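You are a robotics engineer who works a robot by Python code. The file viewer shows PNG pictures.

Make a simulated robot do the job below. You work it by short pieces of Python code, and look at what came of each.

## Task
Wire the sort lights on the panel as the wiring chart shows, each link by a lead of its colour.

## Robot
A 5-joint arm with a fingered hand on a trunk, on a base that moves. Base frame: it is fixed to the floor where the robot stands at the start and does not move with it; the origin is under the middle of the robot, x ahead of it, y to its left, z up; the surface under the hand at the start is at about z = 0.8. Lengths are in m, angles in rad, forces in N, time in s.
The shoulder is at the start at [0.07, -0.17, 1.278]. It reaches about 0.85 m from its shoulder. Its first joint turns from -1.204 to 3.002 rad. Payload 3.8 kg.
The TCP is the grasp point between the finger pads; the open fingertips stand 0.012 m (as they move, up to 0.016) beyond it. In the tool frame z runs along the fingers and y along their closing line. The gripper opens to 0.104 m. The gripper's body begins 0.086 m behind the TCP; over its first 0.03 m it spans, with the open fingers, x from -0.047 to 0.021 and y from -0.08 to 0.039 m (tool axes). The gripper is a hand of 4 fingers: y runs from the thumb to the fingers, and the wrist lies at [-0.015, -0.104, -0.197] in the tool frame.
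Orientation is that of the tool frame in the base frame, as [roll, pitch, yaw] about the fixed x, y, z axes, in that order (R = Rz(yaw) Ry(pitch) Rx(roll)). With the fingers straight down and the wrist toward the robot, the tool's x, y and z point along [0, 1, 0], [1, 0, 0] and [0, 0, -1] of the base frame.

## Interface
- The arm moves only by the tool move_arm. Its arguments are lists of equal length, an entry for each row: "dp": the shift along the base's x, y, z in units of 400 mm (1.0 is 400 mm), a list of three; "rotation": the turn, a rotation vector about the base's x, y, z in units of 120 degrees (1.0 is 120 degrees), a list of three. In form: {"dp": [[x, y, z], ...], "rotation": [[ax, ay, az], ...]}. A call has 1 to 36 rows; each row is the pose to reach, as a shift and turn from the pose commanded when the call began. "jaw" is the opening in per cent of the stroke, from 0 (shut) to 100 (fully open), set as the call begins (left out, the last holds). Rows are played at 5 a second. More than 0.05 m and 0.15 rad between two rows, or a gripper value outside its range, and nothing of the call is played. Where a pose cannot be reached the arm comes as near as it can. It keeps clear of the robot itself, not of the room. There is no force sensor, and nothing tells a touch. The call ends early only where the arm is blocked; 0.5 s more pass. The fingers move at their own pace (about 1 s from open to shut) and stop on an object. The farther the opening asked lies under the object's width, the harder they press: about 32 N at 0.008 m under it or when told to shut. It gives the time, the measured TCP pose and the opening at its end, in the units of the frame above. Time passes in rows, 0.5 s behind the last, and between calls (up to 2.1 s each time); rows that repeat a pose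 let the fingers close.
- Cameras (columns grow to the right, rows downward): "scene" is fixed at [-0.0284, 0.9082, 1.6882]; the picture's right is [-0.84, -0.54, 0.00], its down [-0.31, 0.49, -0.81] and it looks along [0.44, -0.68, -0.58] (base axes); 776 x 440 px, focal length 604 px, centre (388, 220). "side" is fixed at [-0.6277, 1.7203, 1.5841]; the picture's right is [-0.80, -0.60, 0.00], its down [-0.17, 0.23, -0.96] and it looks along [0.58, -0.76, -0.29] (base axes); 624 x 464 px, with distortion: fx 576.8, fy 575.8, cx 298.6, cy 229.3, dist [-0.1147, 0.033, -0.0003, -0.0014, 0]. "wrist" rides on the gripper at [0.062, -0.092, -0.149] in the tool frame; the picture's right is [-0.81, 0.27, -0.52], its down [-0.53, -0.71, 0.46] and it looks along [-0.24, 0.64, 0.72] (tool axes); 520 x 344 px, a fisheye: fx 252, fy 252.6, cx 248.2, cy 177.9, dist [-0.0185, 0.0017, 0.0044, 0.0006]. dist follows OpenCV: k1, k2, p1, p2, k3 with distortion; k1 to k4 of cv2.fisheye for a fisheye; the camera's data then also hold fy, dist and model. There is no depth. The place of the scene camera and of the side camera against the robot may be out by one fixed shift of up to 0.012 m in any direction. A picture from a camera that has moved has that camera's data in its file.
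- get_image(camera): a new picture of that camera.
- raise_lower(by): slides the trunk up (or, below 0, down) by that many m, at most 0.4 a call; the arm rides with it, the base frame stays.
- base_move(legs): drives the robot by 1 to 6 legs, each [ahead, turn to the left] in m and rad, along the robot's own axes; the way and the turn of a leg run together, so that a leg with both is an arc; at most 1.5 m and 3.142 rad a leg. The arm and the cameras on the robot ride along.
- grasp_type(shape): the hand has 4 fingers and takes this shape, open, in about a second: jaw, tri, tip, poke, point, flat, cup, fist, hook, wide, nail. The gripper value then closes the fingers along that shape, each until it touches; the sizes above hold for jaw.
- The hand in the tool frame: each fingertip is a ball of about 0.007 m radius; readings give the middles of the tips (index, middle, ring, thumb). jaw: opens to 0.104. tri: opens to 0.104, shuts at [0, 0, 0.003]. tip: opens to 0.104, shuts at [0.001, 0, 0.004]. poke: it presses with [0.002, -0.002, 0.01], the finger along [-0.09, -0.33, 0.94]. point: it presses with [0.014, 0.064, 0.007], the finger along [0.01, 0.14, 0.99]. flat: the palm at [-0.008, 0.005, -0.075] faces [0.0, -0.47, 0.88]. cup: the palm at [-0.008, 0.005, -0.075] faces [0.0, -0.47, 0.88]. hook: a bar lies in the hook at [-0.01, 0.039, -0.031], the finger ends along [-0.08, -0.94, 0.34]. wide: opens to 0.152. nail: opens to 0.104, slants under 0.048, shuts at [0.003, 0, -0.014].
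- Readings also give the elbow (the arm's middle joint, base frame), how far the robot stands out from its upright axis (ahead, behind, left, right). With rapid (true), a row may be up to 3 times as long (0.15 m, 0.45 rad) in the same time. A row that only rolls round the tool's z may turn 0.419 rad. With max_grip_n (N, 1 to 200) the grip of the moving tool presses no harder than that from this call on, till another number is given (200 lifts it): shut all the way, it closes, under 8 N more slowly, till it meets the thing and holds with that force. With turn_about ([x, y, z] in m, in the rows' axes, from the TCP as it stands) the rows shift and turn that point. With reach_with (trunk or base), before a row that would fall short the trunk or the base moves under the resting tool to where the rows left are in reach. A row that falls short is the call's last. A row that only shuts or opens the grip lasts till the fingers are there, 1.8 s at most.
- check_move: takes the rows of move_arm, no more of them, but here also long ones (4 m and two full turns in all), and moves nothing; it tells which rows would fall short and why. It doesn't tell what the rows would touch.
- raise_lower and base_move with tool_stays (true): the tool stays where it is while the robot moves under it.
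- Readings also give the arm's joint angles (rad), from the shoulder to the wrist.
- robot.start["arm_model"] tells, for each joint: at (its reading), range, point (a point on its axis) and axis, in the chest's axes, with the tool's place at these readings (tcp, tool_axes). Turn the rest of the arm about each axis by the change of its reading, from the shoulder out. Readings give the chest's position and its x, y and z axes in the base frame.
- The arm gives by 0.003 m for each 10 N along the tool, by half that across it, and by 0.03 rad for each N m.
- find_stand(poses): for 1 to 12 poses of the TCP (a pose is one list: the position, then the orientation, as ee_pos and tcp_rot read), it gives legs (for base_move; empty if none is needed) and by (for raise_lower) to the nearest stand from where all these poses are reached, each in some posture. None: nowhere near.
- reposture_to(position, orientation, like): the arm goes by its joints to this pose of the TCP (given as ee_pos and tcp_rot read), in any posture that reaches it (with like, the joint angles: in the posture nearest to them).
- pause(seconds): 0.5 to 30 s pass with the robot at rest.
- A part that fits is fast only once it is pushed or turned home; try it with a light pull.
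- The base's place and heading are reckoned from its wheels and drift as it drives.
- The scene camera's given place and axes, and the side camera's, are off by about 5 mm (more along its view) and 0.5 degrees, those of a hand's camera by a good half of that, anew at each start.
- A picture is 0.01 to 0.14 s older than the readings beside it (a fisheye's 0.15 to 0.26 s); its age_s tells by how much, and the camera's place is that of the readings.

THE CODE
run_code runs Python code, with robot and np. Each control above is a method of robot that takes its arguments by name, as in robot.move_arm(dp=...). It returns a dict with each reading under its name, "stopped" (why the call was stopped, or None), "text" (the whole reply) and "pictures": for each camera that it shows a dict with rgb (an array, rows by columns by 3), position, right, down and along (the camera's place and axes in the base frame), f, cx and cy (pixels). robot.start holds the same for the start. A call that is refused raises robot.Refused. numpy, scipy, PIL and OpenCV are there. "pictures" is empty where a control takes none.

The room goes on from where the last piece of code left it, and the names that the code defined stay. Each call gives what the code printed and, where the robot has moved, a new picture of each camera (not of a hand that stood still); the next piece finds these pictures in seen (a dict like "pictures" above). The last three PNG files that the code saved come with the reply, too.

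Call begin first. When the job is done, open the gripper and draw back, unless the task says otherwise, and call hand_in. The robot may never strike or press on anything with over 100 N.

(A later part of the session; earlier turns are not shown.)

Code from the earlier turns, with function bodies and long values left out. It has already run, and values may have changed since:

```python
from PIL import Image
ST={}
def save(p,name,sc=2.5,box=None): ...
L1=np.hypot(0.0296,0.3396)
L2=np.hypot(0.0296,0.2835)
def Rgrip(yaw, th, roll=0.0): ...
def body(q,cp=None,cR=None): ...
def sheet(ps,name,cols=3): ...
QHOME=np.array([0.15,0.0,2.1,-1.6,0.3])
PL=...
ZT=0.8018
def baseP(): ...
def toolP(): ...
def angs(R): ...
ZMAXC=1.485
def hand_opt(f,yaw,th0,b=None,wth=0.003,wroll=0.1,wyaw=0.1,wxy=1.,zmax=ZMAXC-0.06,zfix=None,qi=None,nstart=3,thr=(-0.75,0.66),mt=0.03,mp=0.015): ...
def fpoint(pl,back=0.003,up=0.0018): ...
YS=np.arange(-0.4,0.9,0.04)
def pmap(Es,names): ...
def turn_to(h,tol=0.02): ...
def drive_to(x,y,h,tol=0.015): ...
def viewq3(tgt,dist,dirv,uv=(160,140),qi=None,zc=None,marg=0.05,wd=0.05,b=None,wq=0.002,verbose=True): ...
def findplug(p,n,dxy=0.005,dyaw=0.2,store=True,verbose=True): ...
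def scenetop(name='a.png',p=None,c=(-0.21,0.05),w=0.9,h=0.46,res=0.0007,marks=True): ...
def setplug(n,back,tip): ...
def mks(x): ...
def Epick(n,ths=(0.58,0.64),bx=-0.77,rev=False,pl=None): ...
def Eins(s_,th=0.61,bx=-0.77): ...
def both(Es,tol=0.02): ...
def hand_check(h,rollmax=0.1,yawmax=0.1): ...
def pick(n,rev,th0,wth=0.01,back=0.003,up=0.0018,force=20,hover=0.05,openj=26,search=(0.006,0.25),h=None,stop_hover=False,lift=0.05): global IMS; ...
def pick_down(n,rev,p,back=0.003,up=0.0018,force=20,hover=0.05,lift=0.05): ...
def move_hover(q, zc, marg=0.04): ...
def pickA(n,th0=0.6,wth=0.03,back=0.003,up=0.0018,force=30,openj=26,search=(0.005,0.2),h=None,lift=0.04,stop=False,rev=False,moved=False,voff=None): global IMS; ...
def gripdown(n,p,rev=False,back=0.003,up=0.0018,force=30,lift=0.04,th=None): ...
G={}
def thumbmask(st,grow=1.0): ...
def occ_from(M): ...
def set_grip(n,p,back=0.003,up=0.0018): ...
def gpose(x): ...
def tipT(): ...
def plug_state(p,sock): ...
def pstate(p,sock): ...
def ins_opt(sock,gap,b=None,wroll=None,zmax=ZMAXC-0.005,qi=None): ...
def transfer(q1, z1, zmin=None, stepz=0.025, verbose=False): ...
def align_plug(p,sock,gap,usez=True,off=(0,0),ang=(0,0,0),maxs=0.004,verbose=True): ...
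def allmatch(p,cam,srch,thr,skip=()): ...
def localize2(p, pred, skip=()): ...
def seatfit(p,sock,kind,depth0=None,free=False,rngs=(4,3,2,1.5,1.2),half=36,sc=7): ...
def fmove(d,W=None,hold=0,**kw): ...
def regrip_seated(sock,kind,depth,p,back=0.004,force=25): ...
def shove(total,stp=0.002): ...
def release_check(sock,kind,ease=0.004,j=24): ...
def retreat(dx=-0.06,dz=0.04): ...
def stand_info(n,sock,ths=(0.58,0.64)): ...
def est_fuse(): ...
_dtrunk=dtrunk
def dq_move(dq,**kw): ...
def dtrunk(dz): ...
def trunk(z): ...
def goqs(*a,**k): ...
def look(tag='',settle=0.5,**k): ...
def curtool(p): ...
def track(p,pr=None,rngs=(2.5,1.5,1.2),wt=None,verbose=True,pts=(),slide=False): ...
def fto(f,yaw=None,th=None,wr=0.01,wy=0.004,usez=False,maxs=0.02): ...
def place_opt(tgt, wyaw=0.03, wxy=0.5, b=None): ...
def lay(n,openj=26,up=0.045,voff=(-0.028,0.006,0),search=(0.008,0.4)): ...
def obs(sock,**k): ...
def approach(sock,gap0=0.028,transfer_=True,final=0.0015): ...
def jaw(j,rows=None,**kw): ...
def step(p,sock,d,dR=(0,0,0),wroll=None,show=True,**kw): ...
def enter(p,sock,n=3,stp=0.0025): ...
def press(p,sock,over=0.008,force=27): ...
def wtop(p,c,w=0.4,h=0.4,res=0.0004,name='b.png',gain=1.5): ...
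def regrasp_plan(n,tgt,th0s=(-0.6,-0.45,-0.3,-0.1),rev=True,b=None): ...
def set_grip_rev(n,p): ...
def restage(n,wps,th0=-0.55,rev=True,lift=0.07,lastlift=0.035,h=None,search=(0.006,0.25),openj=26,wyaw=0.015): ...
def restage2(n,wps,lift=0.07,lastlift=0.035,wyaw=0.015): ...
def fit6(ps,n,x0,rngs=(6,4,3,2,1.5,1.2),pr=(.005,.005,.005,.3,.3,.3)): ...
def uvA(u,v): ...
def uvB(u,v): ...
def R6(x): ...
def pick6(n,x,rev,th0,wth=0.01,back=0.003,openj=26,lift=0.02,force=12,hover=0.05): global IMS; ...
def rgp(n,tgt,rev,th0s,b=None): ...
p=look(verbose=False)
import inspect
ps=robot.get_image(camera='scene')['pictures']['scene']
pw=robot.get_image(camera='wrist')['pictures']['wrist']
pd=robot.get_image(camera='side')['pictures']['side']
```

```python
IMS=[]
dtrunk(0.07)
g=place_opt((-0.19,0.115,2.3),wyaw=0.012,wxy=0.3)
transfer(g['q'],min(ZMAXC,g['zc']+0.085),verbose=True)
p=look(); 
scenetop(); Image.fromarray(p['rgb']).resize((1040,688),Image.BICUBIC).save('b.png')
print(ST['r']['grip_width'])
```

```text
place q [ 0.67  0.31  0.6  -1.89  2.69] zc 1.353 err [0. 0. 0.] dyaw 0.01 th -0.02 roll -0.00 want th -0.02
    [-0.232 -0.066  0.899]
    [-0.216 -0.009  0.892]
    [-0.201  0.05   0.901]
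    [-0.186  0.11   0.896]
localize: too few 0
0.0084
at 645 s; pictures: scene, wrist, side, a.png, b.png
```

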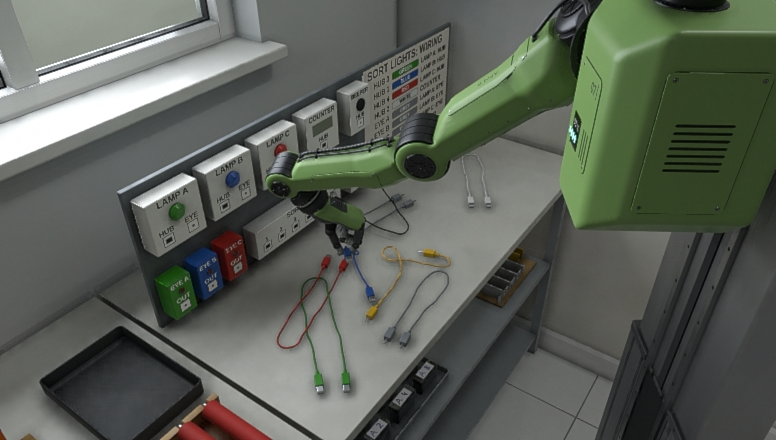

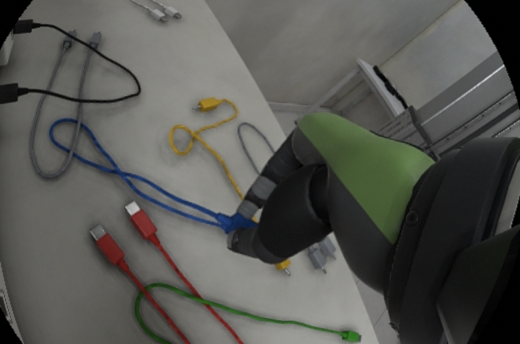

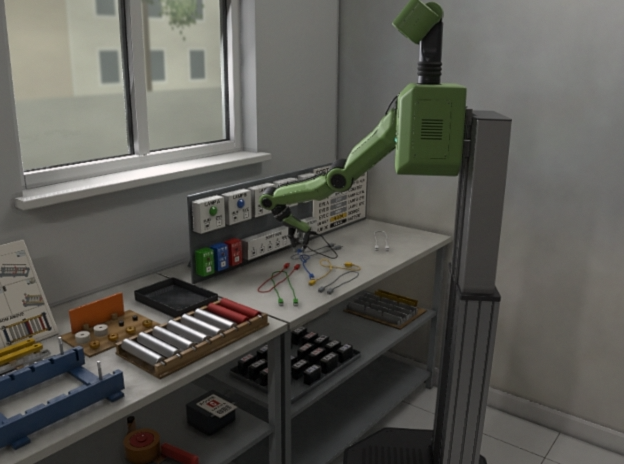

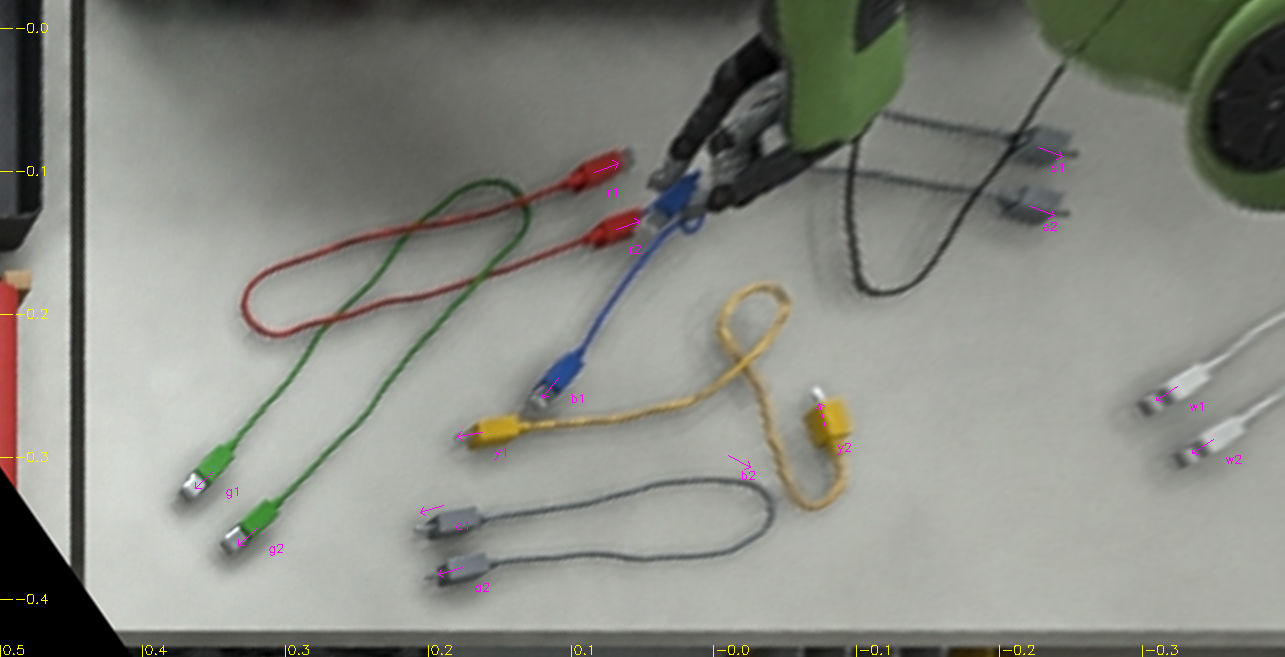

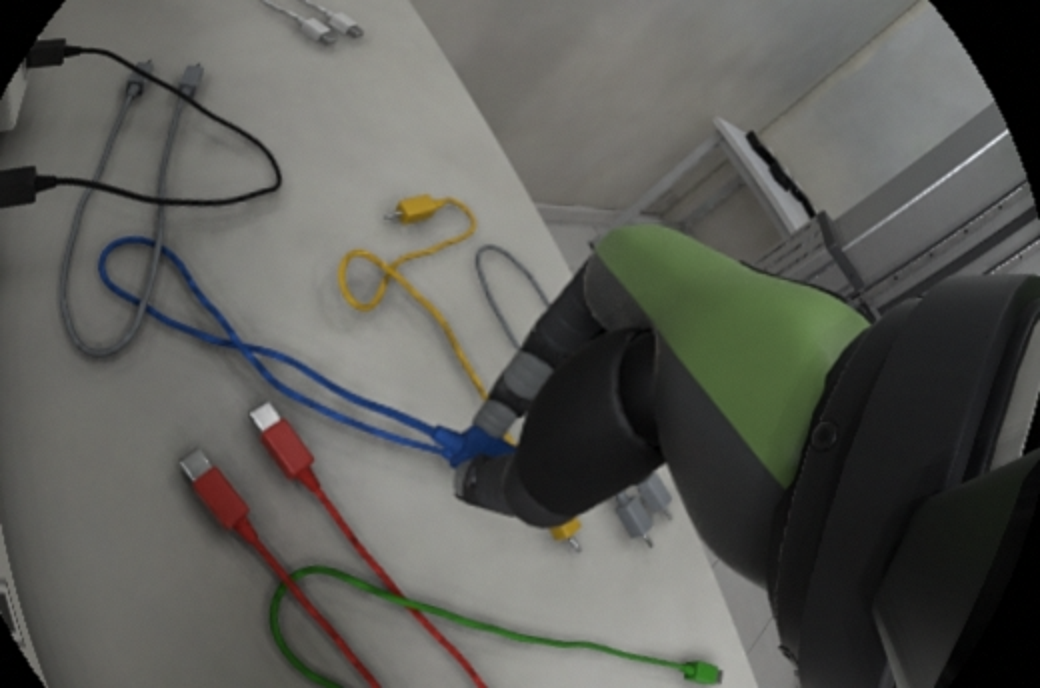

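```python
pb=p
IMS=[]
p=lay('b2',search=(0.012,0.7)); sheet(IMS,'b.png',1); scenetop()
Image.fromarray(np.clip(pb['rgb'][30:150,320:460]*1.4,0,255).astype(np.uint8)).resize((140*7,120*7),Image.BICUBIC).save('c.png')
```

```text
localize: too few 0
localize: too few 0
localize: too few 0
localize: too few 0
b2 [-0.2021  0.1021  1.926 ] moved [-12.8 -12.5 -21.9] score 4.6 q 0.21
at 651 s; pictures: scene, wrist, side, b.png, a.png, c.png
```

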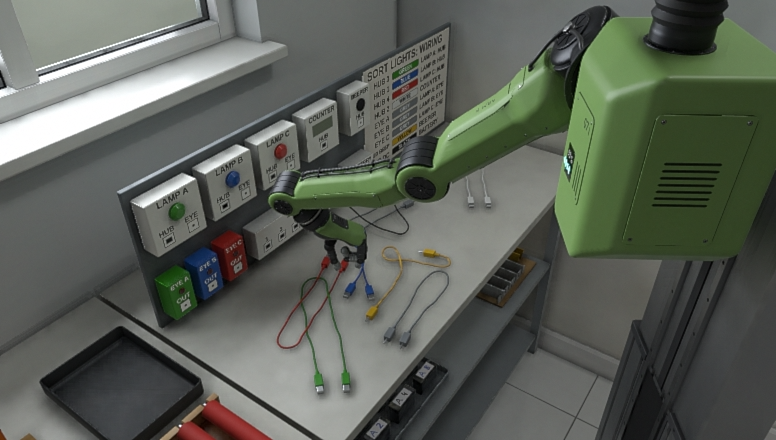

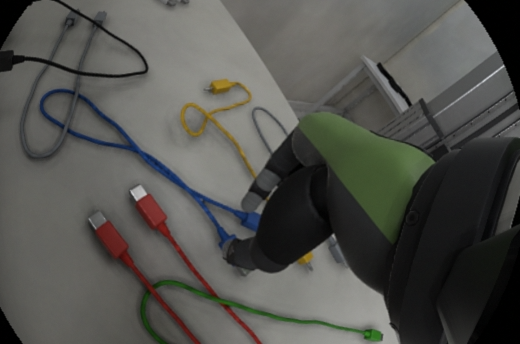

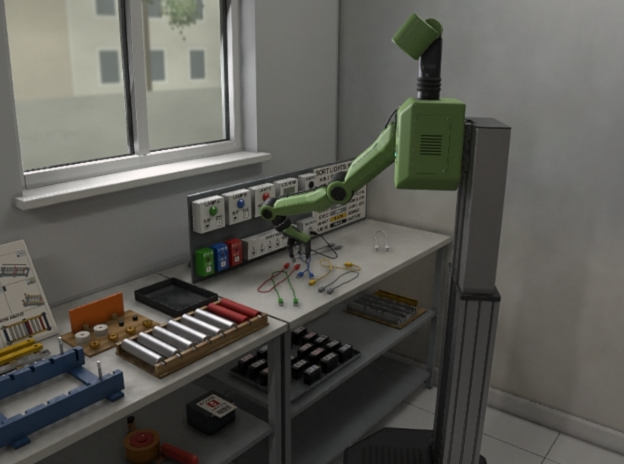

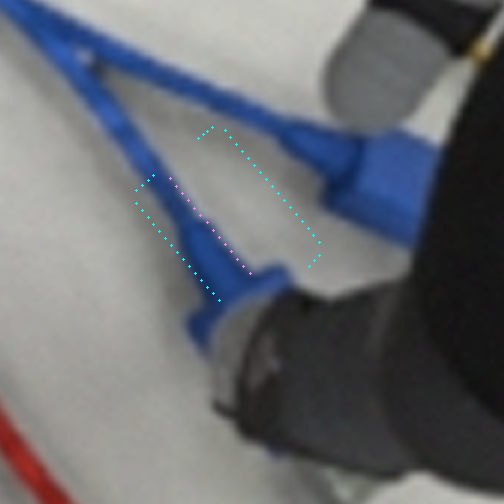

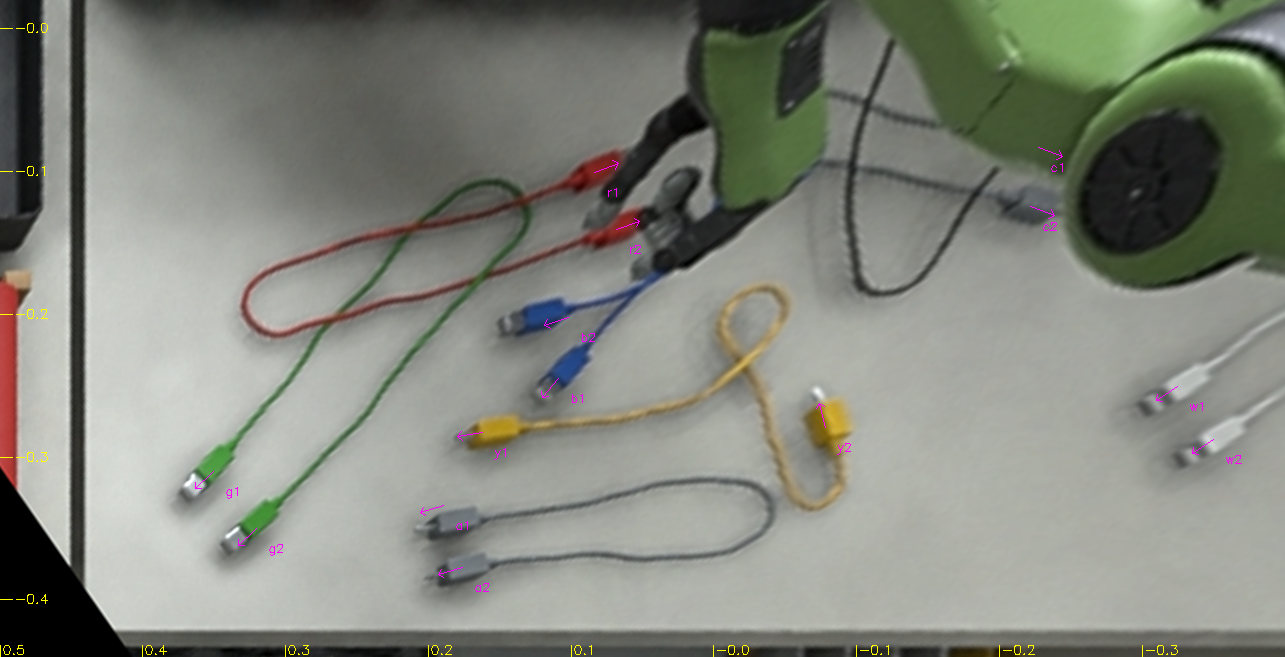

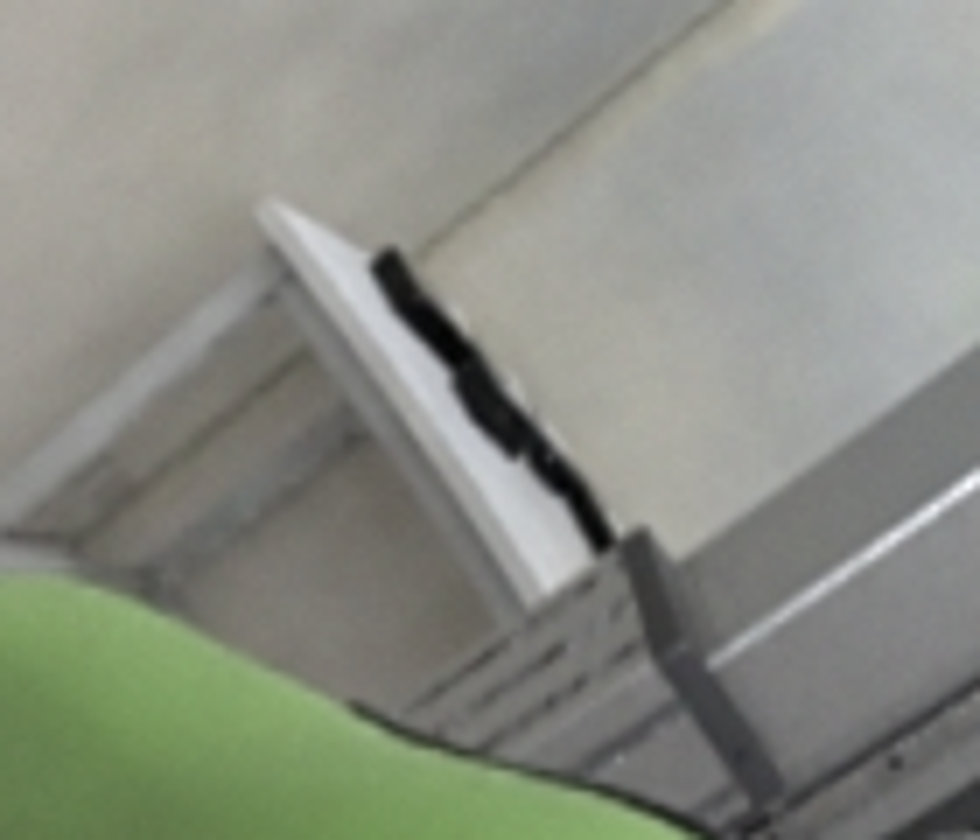

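```python
setplug('b2',(566,308),(500,326)); setplug('b1',(578,356),(535,400)); setplug('y1',(520,427),(456,440)); setplug('y2',(832,440),(816,388))
setplug('a1',(480,519),(416,529)); setplug('a2',(488,564),(424,576)); setplug('g1',(228,452),(184,497)); setplug('g2',(274,506),(226,549))
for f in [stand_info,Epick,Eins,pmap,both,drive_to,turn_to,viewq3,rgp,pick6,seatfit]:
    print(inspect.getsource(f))
stand_info('y1','HB')
```

```text
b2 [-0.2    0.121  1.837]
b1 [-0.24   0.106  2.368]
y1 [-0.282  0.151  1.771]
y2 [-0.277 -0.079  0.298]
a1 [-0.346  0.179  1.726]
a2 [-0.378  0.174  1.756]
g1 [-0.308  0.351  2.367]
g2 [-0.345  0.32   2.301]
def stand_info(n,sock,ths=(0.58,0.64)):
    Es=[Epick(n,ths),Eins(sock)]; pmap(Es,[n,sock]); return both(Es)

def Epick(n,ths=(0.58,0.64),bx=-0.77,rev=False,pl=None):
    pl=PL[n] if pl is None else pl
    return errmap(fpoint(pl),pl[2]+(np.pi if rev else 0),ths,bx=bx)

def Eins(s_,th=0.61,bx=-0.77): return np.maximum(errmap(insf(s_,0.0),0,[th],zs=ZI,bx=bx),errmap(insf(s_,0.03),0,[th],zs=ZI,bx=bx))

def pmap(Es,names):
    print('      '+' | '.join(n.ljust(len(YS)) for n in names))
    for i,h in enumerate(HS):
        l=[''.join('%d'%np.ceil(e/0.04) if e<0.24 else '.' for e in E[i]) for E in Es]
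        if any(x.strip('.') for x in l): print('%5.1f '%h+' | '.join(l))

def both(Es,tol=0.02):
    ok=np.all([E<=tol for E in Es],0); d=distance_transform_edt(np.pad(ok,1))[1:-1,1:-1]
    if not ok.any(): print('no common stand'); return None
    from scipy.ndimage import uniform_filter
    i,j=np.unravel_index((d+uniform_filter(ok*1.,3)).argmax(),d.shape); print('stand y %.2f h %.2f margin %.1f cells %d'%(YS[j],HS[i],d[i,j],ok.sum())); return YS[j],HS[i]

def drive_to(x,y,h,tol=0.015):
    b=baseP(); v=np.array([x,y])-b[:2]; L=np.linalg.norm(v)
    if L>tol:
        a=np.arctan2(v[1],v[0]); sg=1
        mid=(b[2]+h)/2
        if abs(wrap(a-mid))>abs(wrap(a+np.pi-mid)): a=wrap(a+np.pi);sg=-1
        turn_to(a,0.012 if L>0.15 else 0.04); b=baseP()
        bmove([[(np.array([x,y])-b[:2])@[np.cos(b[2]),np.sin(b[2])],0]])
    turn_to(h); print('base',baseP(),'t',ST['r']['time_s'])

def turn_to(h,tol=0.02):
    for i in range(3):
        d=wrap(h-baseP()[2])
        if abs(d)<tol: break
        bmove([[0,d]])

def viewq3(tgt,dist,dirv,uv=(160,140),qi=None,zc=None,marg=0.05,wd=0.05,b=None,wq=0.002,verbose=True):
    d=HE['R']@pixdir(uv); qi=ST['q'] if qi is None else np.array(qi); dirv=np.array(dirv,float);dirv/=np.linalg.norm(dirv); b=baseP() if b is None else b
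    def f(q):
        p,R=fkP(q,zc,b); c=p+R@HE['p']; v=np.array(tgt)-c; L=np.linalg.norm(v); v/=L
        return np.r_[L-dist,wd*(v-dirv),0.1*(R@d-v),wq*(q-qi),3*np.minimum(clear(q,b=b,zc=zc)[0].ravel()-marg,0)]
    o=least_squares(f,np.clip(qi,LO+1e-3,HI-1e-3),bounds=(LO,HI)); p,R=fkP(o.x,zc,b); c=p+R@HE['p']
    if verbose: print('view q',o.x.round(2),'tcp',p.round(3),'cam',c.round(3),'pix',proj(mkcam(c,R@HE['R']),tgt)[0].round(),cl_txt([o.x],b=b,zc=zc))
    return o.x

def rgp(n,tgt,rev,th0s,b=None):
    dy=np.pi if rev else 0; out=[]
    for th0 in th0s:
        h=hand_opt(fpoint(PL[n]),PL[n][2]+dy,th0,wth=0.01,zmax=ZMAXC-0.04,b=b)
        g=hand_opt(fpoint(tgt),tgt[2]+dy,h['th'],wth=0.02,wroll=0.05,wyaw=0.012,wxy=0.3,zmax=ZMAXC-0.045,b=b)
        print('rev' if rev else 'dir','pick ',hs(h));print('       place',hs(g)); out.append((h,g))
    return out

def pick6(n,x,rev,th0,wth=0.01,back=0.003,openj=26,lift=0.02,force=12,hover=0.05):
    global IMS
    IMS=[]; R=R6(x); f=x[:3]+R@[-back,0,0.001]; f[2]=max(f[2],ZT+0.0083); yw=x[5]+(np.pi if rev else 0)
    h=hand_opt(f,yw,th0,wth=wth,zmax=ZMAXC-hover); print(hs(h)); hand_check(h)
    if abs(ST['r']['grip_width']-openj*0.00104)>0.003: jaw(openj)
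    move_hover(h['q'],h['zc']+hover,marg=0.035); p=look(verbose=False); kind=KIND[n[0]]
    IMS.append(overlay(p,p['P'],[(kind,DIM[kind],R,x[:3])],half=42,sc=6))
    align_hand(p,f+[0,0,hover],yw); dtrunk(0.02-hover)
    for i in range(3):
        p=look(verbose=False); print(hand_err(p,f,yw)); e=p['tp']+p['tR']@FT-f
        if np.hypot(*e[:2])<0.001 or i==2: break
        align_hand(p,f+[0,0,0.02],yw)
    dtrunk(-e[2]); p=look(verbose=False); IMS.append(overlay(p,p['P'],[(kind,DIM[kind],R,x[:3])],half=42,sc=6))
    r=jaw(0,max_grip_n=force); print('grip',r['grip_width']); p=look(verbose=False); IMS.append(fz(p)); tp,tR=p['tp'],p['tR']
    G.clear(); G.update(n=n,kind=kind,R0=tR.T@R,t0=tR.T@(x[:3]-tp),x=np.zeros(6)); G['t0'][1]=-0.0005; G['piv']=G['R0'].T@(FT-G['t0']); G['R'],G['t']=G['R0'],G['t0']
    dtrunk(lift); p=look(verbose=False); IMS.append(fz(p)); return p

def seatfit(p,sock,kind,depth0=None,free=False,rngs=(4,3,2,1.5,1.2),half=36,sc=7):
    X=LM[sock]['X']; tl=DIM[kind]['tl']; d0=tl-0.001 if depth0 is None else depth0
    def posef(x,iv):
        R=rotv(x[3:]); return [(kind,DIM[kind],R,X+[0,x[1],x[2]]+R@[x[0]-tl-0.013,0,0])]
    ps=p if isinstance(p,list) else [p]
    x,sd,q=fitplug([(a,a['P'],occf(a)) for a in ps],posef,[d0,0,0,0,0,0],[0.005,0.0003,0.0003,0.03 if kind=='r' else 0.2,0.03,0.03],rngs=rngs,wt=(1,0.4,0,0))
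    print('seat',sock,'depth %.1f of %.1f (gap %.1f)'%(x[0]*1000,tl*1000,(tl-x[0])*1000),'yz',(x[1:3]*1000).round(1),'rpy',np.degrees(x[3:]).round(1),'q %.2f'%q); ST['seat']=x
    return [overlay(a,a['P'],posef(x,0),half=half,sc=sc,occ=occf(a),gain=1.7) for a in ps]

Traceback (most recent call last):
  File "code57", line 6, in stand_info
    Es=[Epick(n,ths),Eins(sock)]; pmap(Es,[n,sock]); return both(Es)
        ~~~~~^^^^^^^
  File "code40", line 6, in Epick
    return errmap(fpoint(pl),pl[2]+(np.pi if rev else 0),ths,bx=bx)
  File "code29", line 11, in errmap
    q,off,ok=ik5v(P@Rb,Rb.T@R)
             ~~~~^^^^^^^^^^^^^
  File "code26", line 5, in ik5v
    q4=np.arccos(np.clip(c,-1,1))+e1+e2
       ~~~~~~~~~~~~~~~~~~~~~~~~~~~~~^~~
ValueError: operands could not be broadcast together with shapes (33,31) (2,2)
at 651 s; pictures: none, as the robot has not moved
```

```python
import linecache
print(L1,L2)
L1=np.hypot(0.0296,0.3396); L2=np.hypot(0.0296,0.2835); e1=np.arctan2(0.0296,0.3396); e2=np.arctan2(0.0296,0.2835)
print(YS[0],YS[-1],len(YS))
stand_info('y1','HB'); stand_info('y2','HB')
```

```text
0.34088754744050126 0.2850410672166381
-0.4 0.8799999999999993 33
      y1                                | HB                               
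  0.1 ................................. | .....................655.........
  0.2 ................................. | ....................54223........
  0.3 ....................6545......... | ..................6420002........
  0.4 .........6.......5320111306...... | .................42000025........
  0.5 ........46.....420000000000...... | ...............630000024.........
  0.6 ......3246...6200000000000....... | ..............400000025..........
  0.7 .....113456.50000000000004....... | ............6200000025...........
  0.8 ...2111234540000000000016........ | ...........50000000246...........
  0.9 .43210123330000001000136......... | ..........30000000356............
  1.0 54310011120001223332246.......... | ........620000001346.............
  1.1 432100000112344555555............ | .......40000000245...............
  1.2 32100000233456................... | .....6300000123..................
  1.3 21000002456...................... | ....51000012.....................
  1.4 000000256........................ | ...400001........................
  1.5 00000256......................... | ..30003..........................
  1.6 000025........................... | .3023............................
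stand y 0.28 h 0.70 margin 2.2 cells 46
      y2                                | HB                               
 -0.6 ...................2112346....... | .................................
 -0.5 .................54201245........ | .................................
 -0.4 .................54201246........ | .................................
 -0.3 .................53101246........ | .................................
 -0.2 .................52001246........ | .................................
 -0.1 ................641001246........ | .................................
 -0.0 ................510000246........ | .................................
  0.1 ................1000001346....... | .....................655.........
  0.2 ...............200000000115...... | ....................54223........
  0.3 ..............40001222100014..... | ..................6420002........
  0.4 .............60012344321000...... | .................42000025........
  0.5 .............1023455543211....... | ...............630000024.........
  0.6 ............40355666654335....... | ..............400000025..........
  0.7 ...........60456.....6555........ | ............6200000025...........
  0.8 ...........146........66......... | ...........50000000246...........
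  0.9 ..........551.................... | ..........30000000356............
  1.0 ..........61..................... | ........620000001346.............
  1.1 ..........02..................... | .......40000000245...............
  1.2 .........003..................... | .....6300000123..................
  1.3 ........10156.................... | ....51000012.....................
  1.4 .......000356.................... | ...400001........................
  1.5 ......0001356.................... | ..30003..........................
  1.6 .....00001356.................... | .3023............................
stand y -0.04 h 1.20 margin 1.0 cells 10
at 651 s; pictures: none, as the robot has not moved
```

```python
def goto_stand(x,y,h,tgt=None):
    move_hover(np.array(QHOME),max(1.39,min(ST['cp'][2],1.42)))
    drive_to(x,y,h)
    return viewpanel(tgt)
def viewpanel(tgt=None):
    b=baseP(); tgt=[-0.03,np.clip(b[1]-0.2,-0.1,0.3),0.87] if tgt is None else tgt
    q=viewq3(tgt,0.33,[0.7,0.1,-0.7],uv=(170,110),qi=[0,0.3,1.6,-1.0,0.5],zc=ST['cp'][2])
    move_hover(q,ST['cp'][2]); p=look(); print('base',baseP()); return p
trunk(1.44)
p=goto_stand(-0.77,0.29,0.70)
scenetop()
```

```text
base [-0.7703  0.2889  0.7078] t 668.1
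view q [-0.97  1.25  1.72 -0.48  2.95] tcp [-0.218  0.081  0.922] cam [-0.263  0.083  1.102] pix [169. 108.] [(0.101, 'tip'), (0.193, 'tip'), (0.595, 'upper')]
loc n=24 med=0.05 max=0.11 dcam [-1.2 -0.   0.1] seg [-0.7682 -0.0359  0.0444]
base [-0.7713  0.2873  0.7118]
at 675 s; pictures: scene, wrist, side, a.png
```

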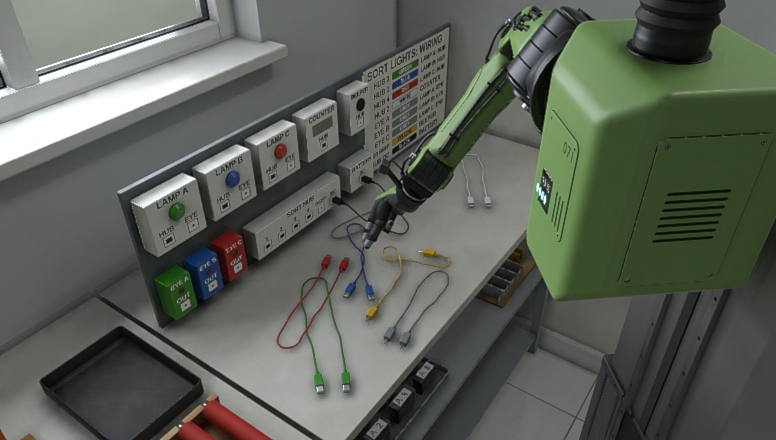

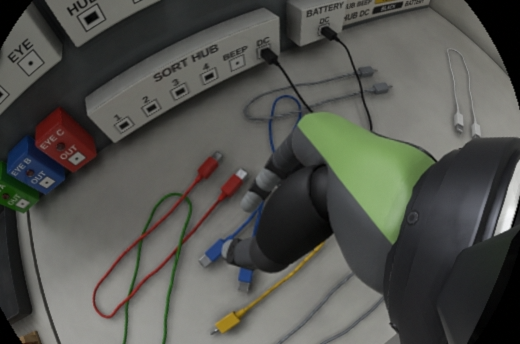

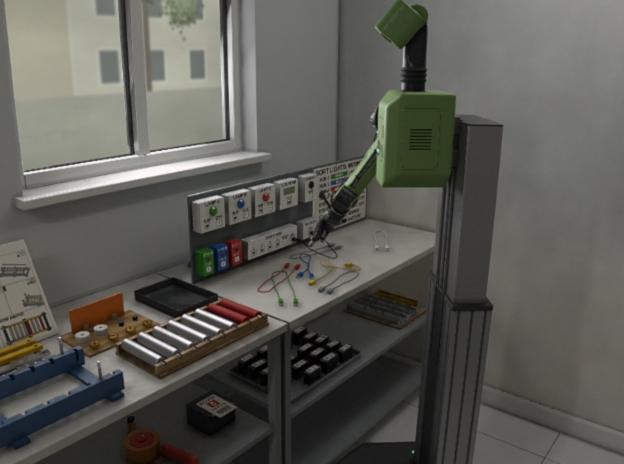

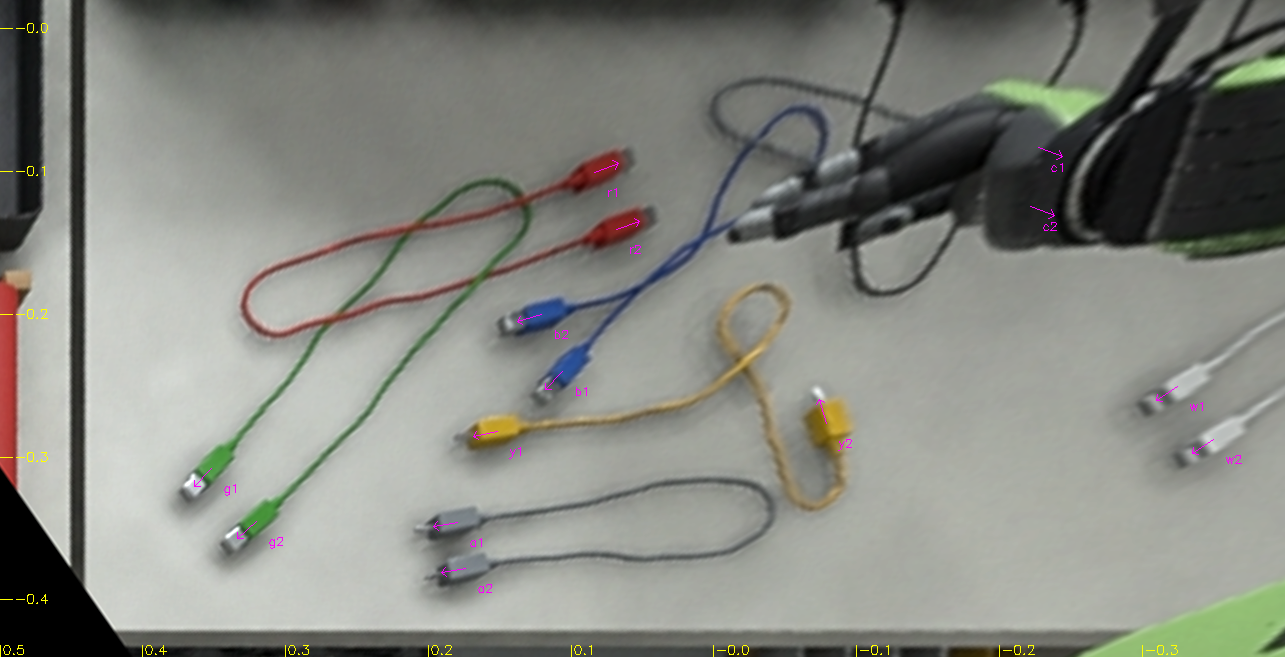

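```python
p=pickA('y1',th0=0.63,force=12,stop=True,search=(0.008,0.3))
x6=fit6([p],'y1',np.r_[PL['y1'][:2],ZT+0.0065,0,0,PL['y1'][2]])
```

```text
pick y1 q [-0.79  0.95  1.49  0.22  1.72] zc 1.344 err [-0. -0.  0.] dyaw -0.00 th 0.63 roll -0.00
loc n=22 med=0.06 max=0.22 dcam [1.  0.6 0.8] seg [-0.7677 -0.0357  0.0447]
y1 [-0.2833  0.1549  1.6932] moved [-1.2  3.6 -4.5] score 10.8 q 0.57
y1 c [-0.2823  0.1561  0.806 ] h 4.2 rpy [-1.1 -0.4 98.1] q 0.59
at 679 s; pictures: scene, wrist, side, a.png
```

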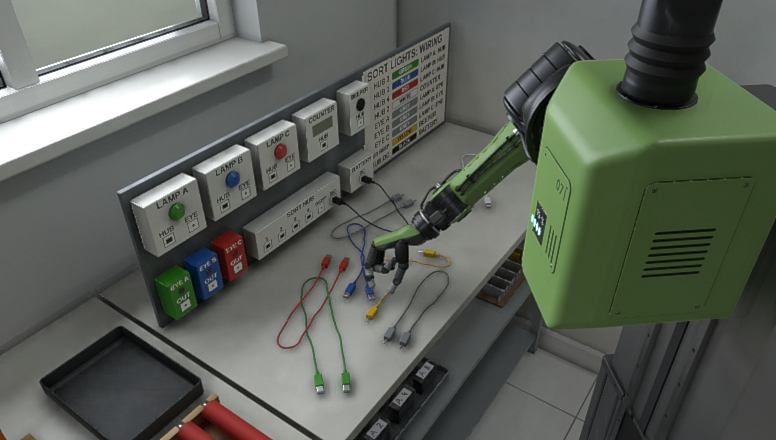

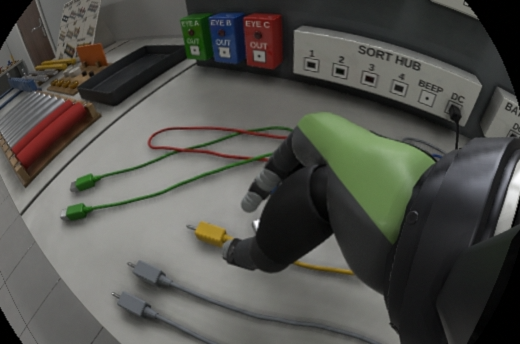

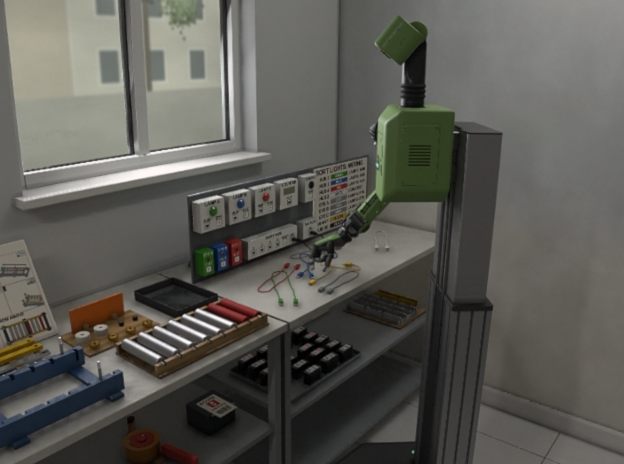

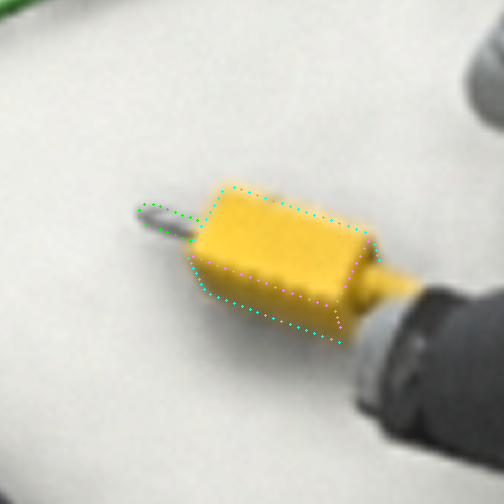

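```python
p=gripdown('y1',p,False,0.003,0.0018,12,0.04); set_grip('y1',ST['gp']); im=track(p); print('skew',np.arcsin(G['R'][1,0])); sheet([im],'b.png',1)
```

```text
align d [-2.1 32.4  0. ] dR [  4. -22. -99.] dz 0.0 left [   0. -232.    0.]
err(along,left,up) [ 0.5  0.  18.7] dyaw 0.005 th 0.87 roll -0.003
TRUNK time_s: 683.5
ee_pos: [0.5191, 0.1696, 0.8115]
tcp_rot: [3.014, -0.72, 1.747]
grip_width: 0.026
shape: tip
fingertips: [[0.0004, 0.0199, 0.0037], [-0.008, -0.0038, -0.0473], [-0.0248, -0.0081, -0.0559], [0.0042, -0.021, 0.0034]]
joint angles: [-0.654, 0.852, 0.0, 1.339, 0.0, 0.354, 1.696]
elbow: [0.2402, -0.0352, 1.1454]
trunk travel left (down, up): [-0.796, 0.144]
robot x, y, heading: [0.01, 0.3232, 0.665]
stands out: [0.337, 0.272, 0.309, 0.546]
chest position: [0.0003, 0.3252, 1.3433]
chest axes: [[0.7858, 0.6184, 0.005], [-0.6184, 0.7858, -0.006], [-0.0076, 0.0016, 1.0]]
stopped: the arm was blocked; the commanded pose is now the measured one
the hand was carried 0.027 m aside
err(along,left,up) [  6.  -26.    2.1] dyaw 0.027 th 0.75 roll -0.084
y1 [-0.2839  0.1534  1.6632] moved [-0.6 -1.4 -1.7] score 0.0 q 0.06
grip 0.0121 [0.0019, 0.0112, 0.0039] [0.0009, -0.0138, 0.003]
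y1 [-0.2806  0.1527  1.6741] moved [ 2.6 -2.1 -1.1] score 1.3 q 0.03
grip 0.011
grip: pinch in plug frame [  2.8 -20.9   3. ] yaw in hand -0.055 q 0.04
  inhand d(mm) [-0.3 -0.1  0. ] rot(deg r,p,y) [ 0.1 -0.   0.1] q 0.04
skew 0.05272987181274962
at 689 s; pictures: scene, wrist, side, a.png, b.png
```

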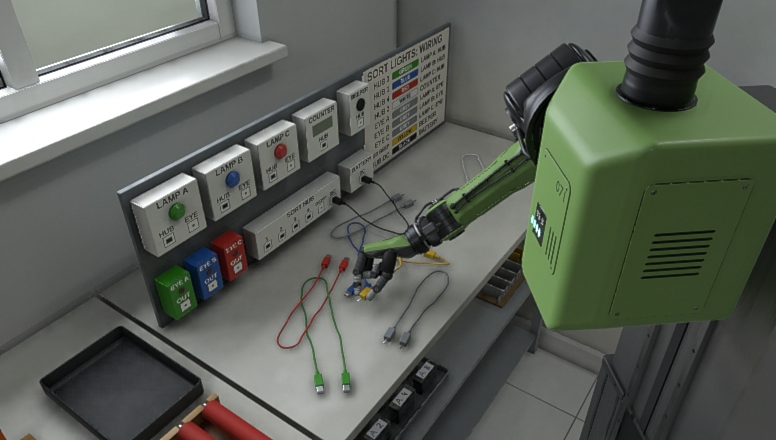

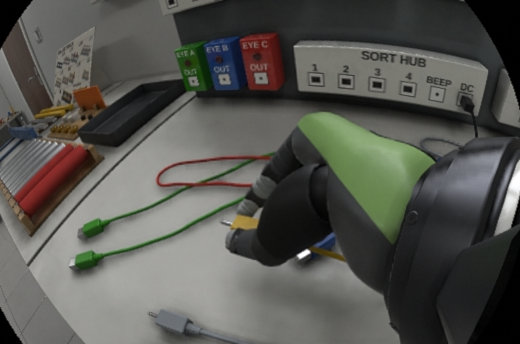

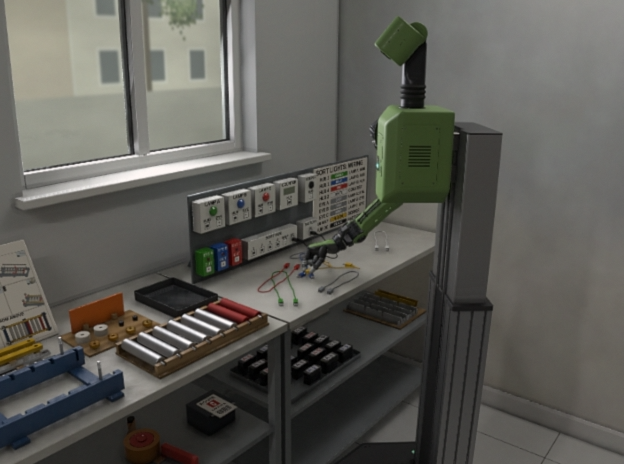

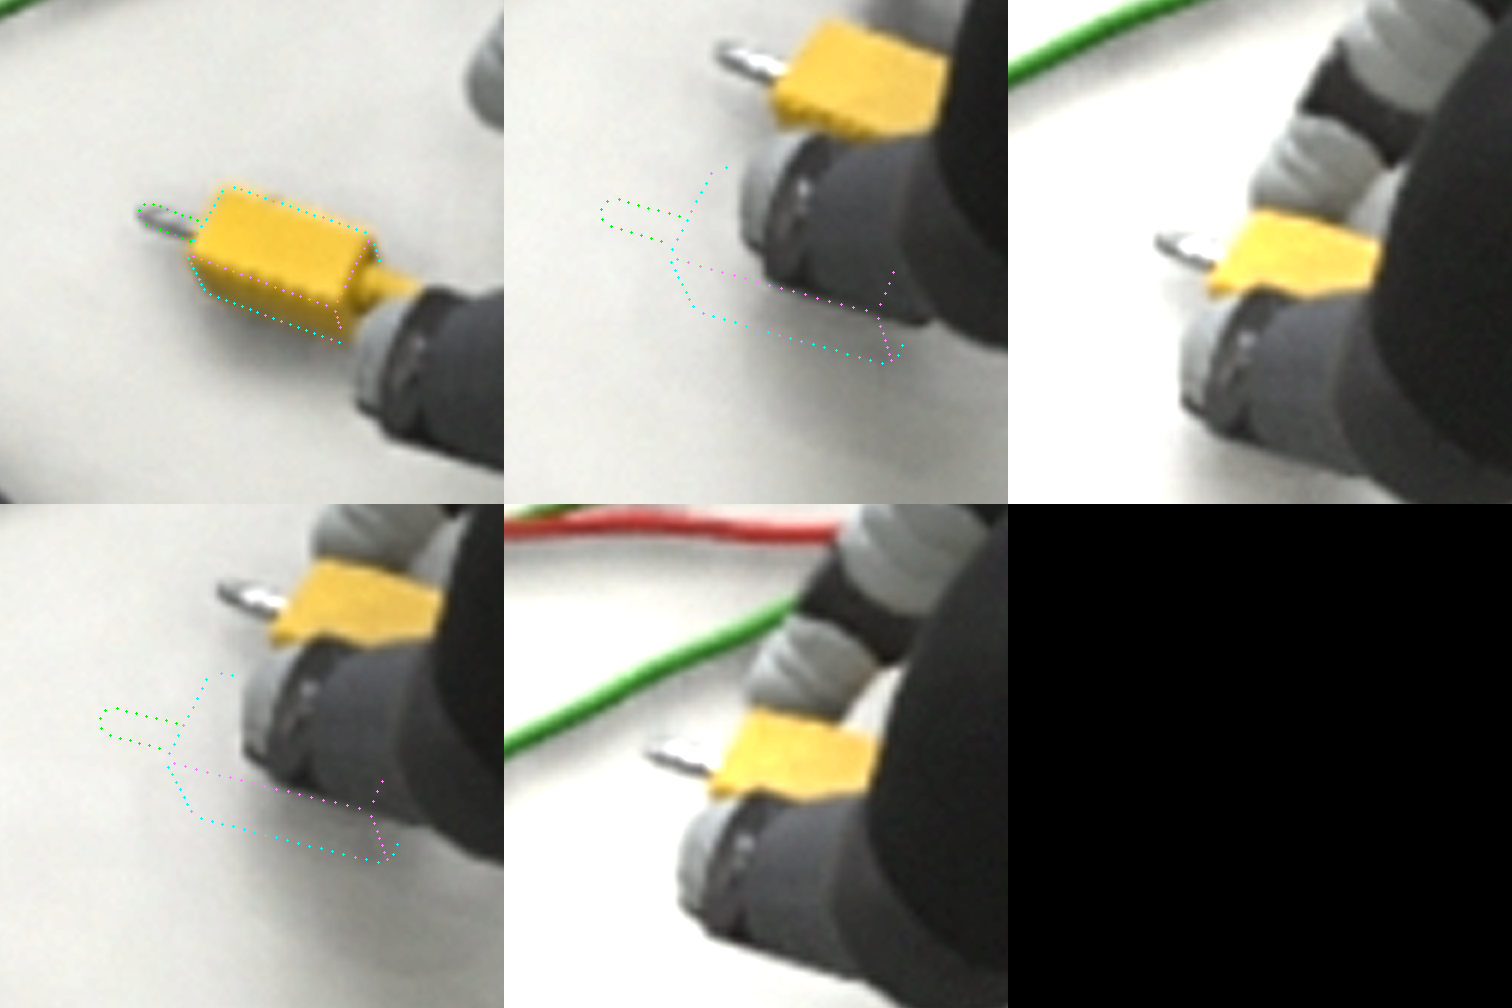

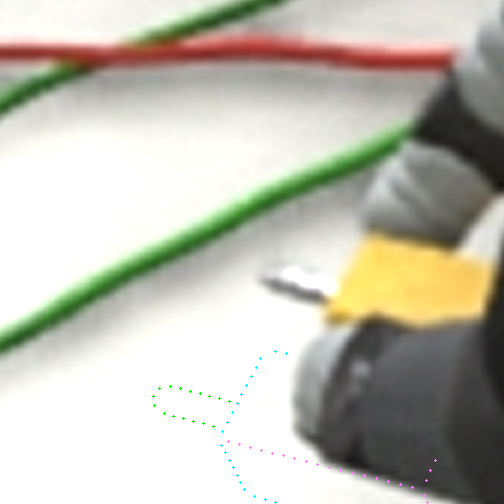

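```python
print(ST['q'],angs(toolP()[1]))
scenetop()
```

```text
[-0.677  0.859  1.326  0.414  1.744] (np.float64(1.7099435791286208), np.float64(0.7768787937436022), np.float64(-0.05984547120825683))
at 689 s; pictures: a.png
```

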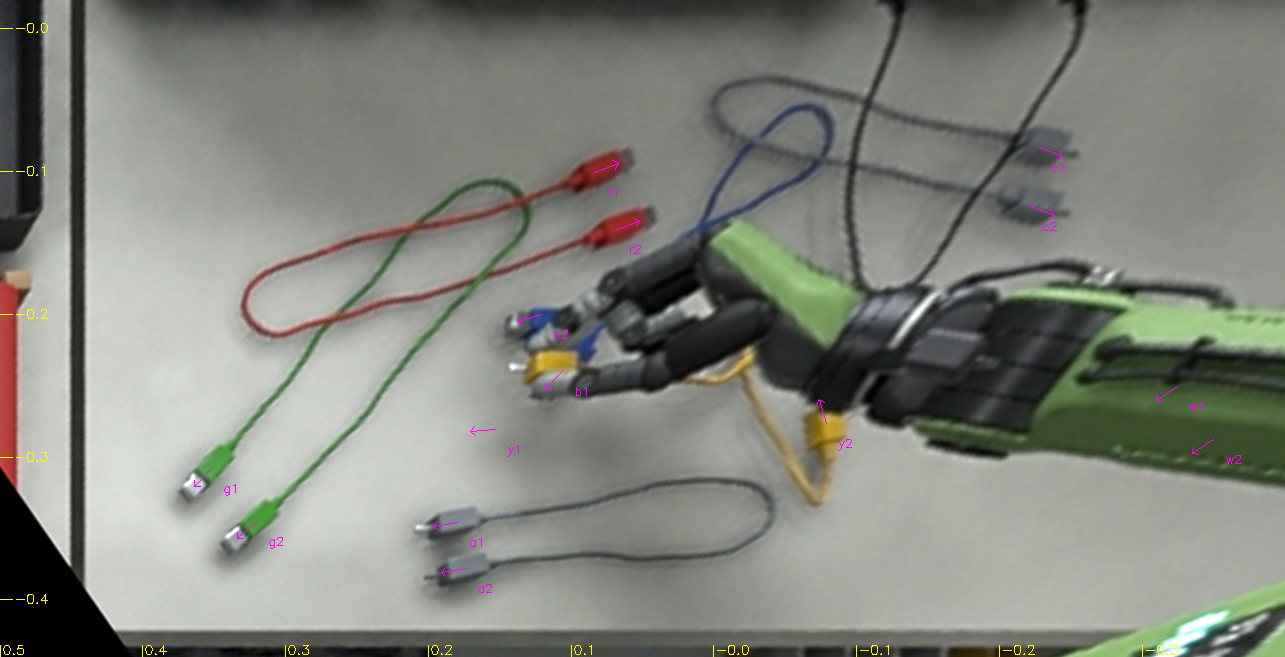

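```python
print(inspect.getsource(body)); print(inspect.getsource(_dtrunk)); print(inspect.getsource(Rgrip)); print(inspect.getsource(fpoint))
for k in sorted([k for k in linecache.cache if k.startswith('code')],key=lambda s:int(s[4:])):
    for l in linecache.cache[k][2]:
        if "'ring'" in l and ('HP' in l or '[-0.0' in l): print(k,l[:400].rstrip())
ps=robot.get_image(camera='scene')['pictures']['scene']; pd=robot.get_image(camera='side')['pictures']['side']
a=Image.fromarray(np.clip(ps['rgb'][215:325,330:450]*1.5,0,255).astype(np.uint8)).resize((840,770),Image.BICUBIC)
b=Image.fromarray(np.clip(pd['rgb'][222:292,290:370]*1.5,0,255).astype(np.uint8)).resize((880,770),Image.BICUBIC)
Image.fromarray(np.hstack([np.array(a),np.array(b)])).save('a.png')
```

```text
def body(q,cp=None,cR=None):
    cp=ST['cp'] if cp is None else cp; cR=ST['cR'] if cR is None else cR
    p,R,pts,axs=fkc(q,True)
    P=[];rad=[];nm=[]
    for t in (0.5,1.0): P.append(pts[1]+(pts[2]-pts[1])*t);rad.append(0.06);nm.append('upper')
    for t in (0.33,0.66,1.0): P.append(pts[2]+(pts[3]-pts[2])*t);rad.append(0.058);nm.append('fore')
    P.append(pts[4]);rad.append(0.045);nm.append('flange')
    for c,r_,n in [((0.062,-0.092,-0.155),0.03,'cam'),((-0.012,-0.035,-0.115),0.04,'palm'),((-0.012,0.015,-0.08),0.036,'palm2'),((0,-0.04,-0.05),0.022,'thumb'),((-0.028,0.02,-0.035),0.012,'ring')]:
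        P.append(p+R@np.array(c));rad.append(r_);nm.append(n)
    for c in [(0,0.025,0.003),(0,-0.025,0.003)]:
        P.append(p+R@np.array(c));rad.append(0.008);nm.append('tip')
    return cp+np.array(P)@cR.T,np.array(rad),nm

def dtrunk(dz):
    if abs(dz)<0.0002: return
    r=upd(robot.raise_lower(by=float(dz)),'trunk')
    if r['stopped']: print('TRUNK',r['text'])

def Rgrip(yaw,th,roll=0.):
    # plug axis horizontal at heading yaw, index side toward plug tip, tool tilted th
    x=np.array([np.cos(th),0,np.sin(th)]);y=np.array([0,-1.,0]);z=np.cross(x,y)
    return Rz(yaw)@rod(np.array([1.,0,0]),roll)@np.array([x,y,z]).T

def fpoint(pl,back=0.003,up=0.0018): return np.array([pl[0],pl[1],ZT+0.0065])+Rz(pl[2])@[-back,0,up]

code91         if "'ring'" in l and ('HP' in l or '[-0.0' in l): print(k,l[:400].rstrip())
at 689 s; pictures: a.png
```

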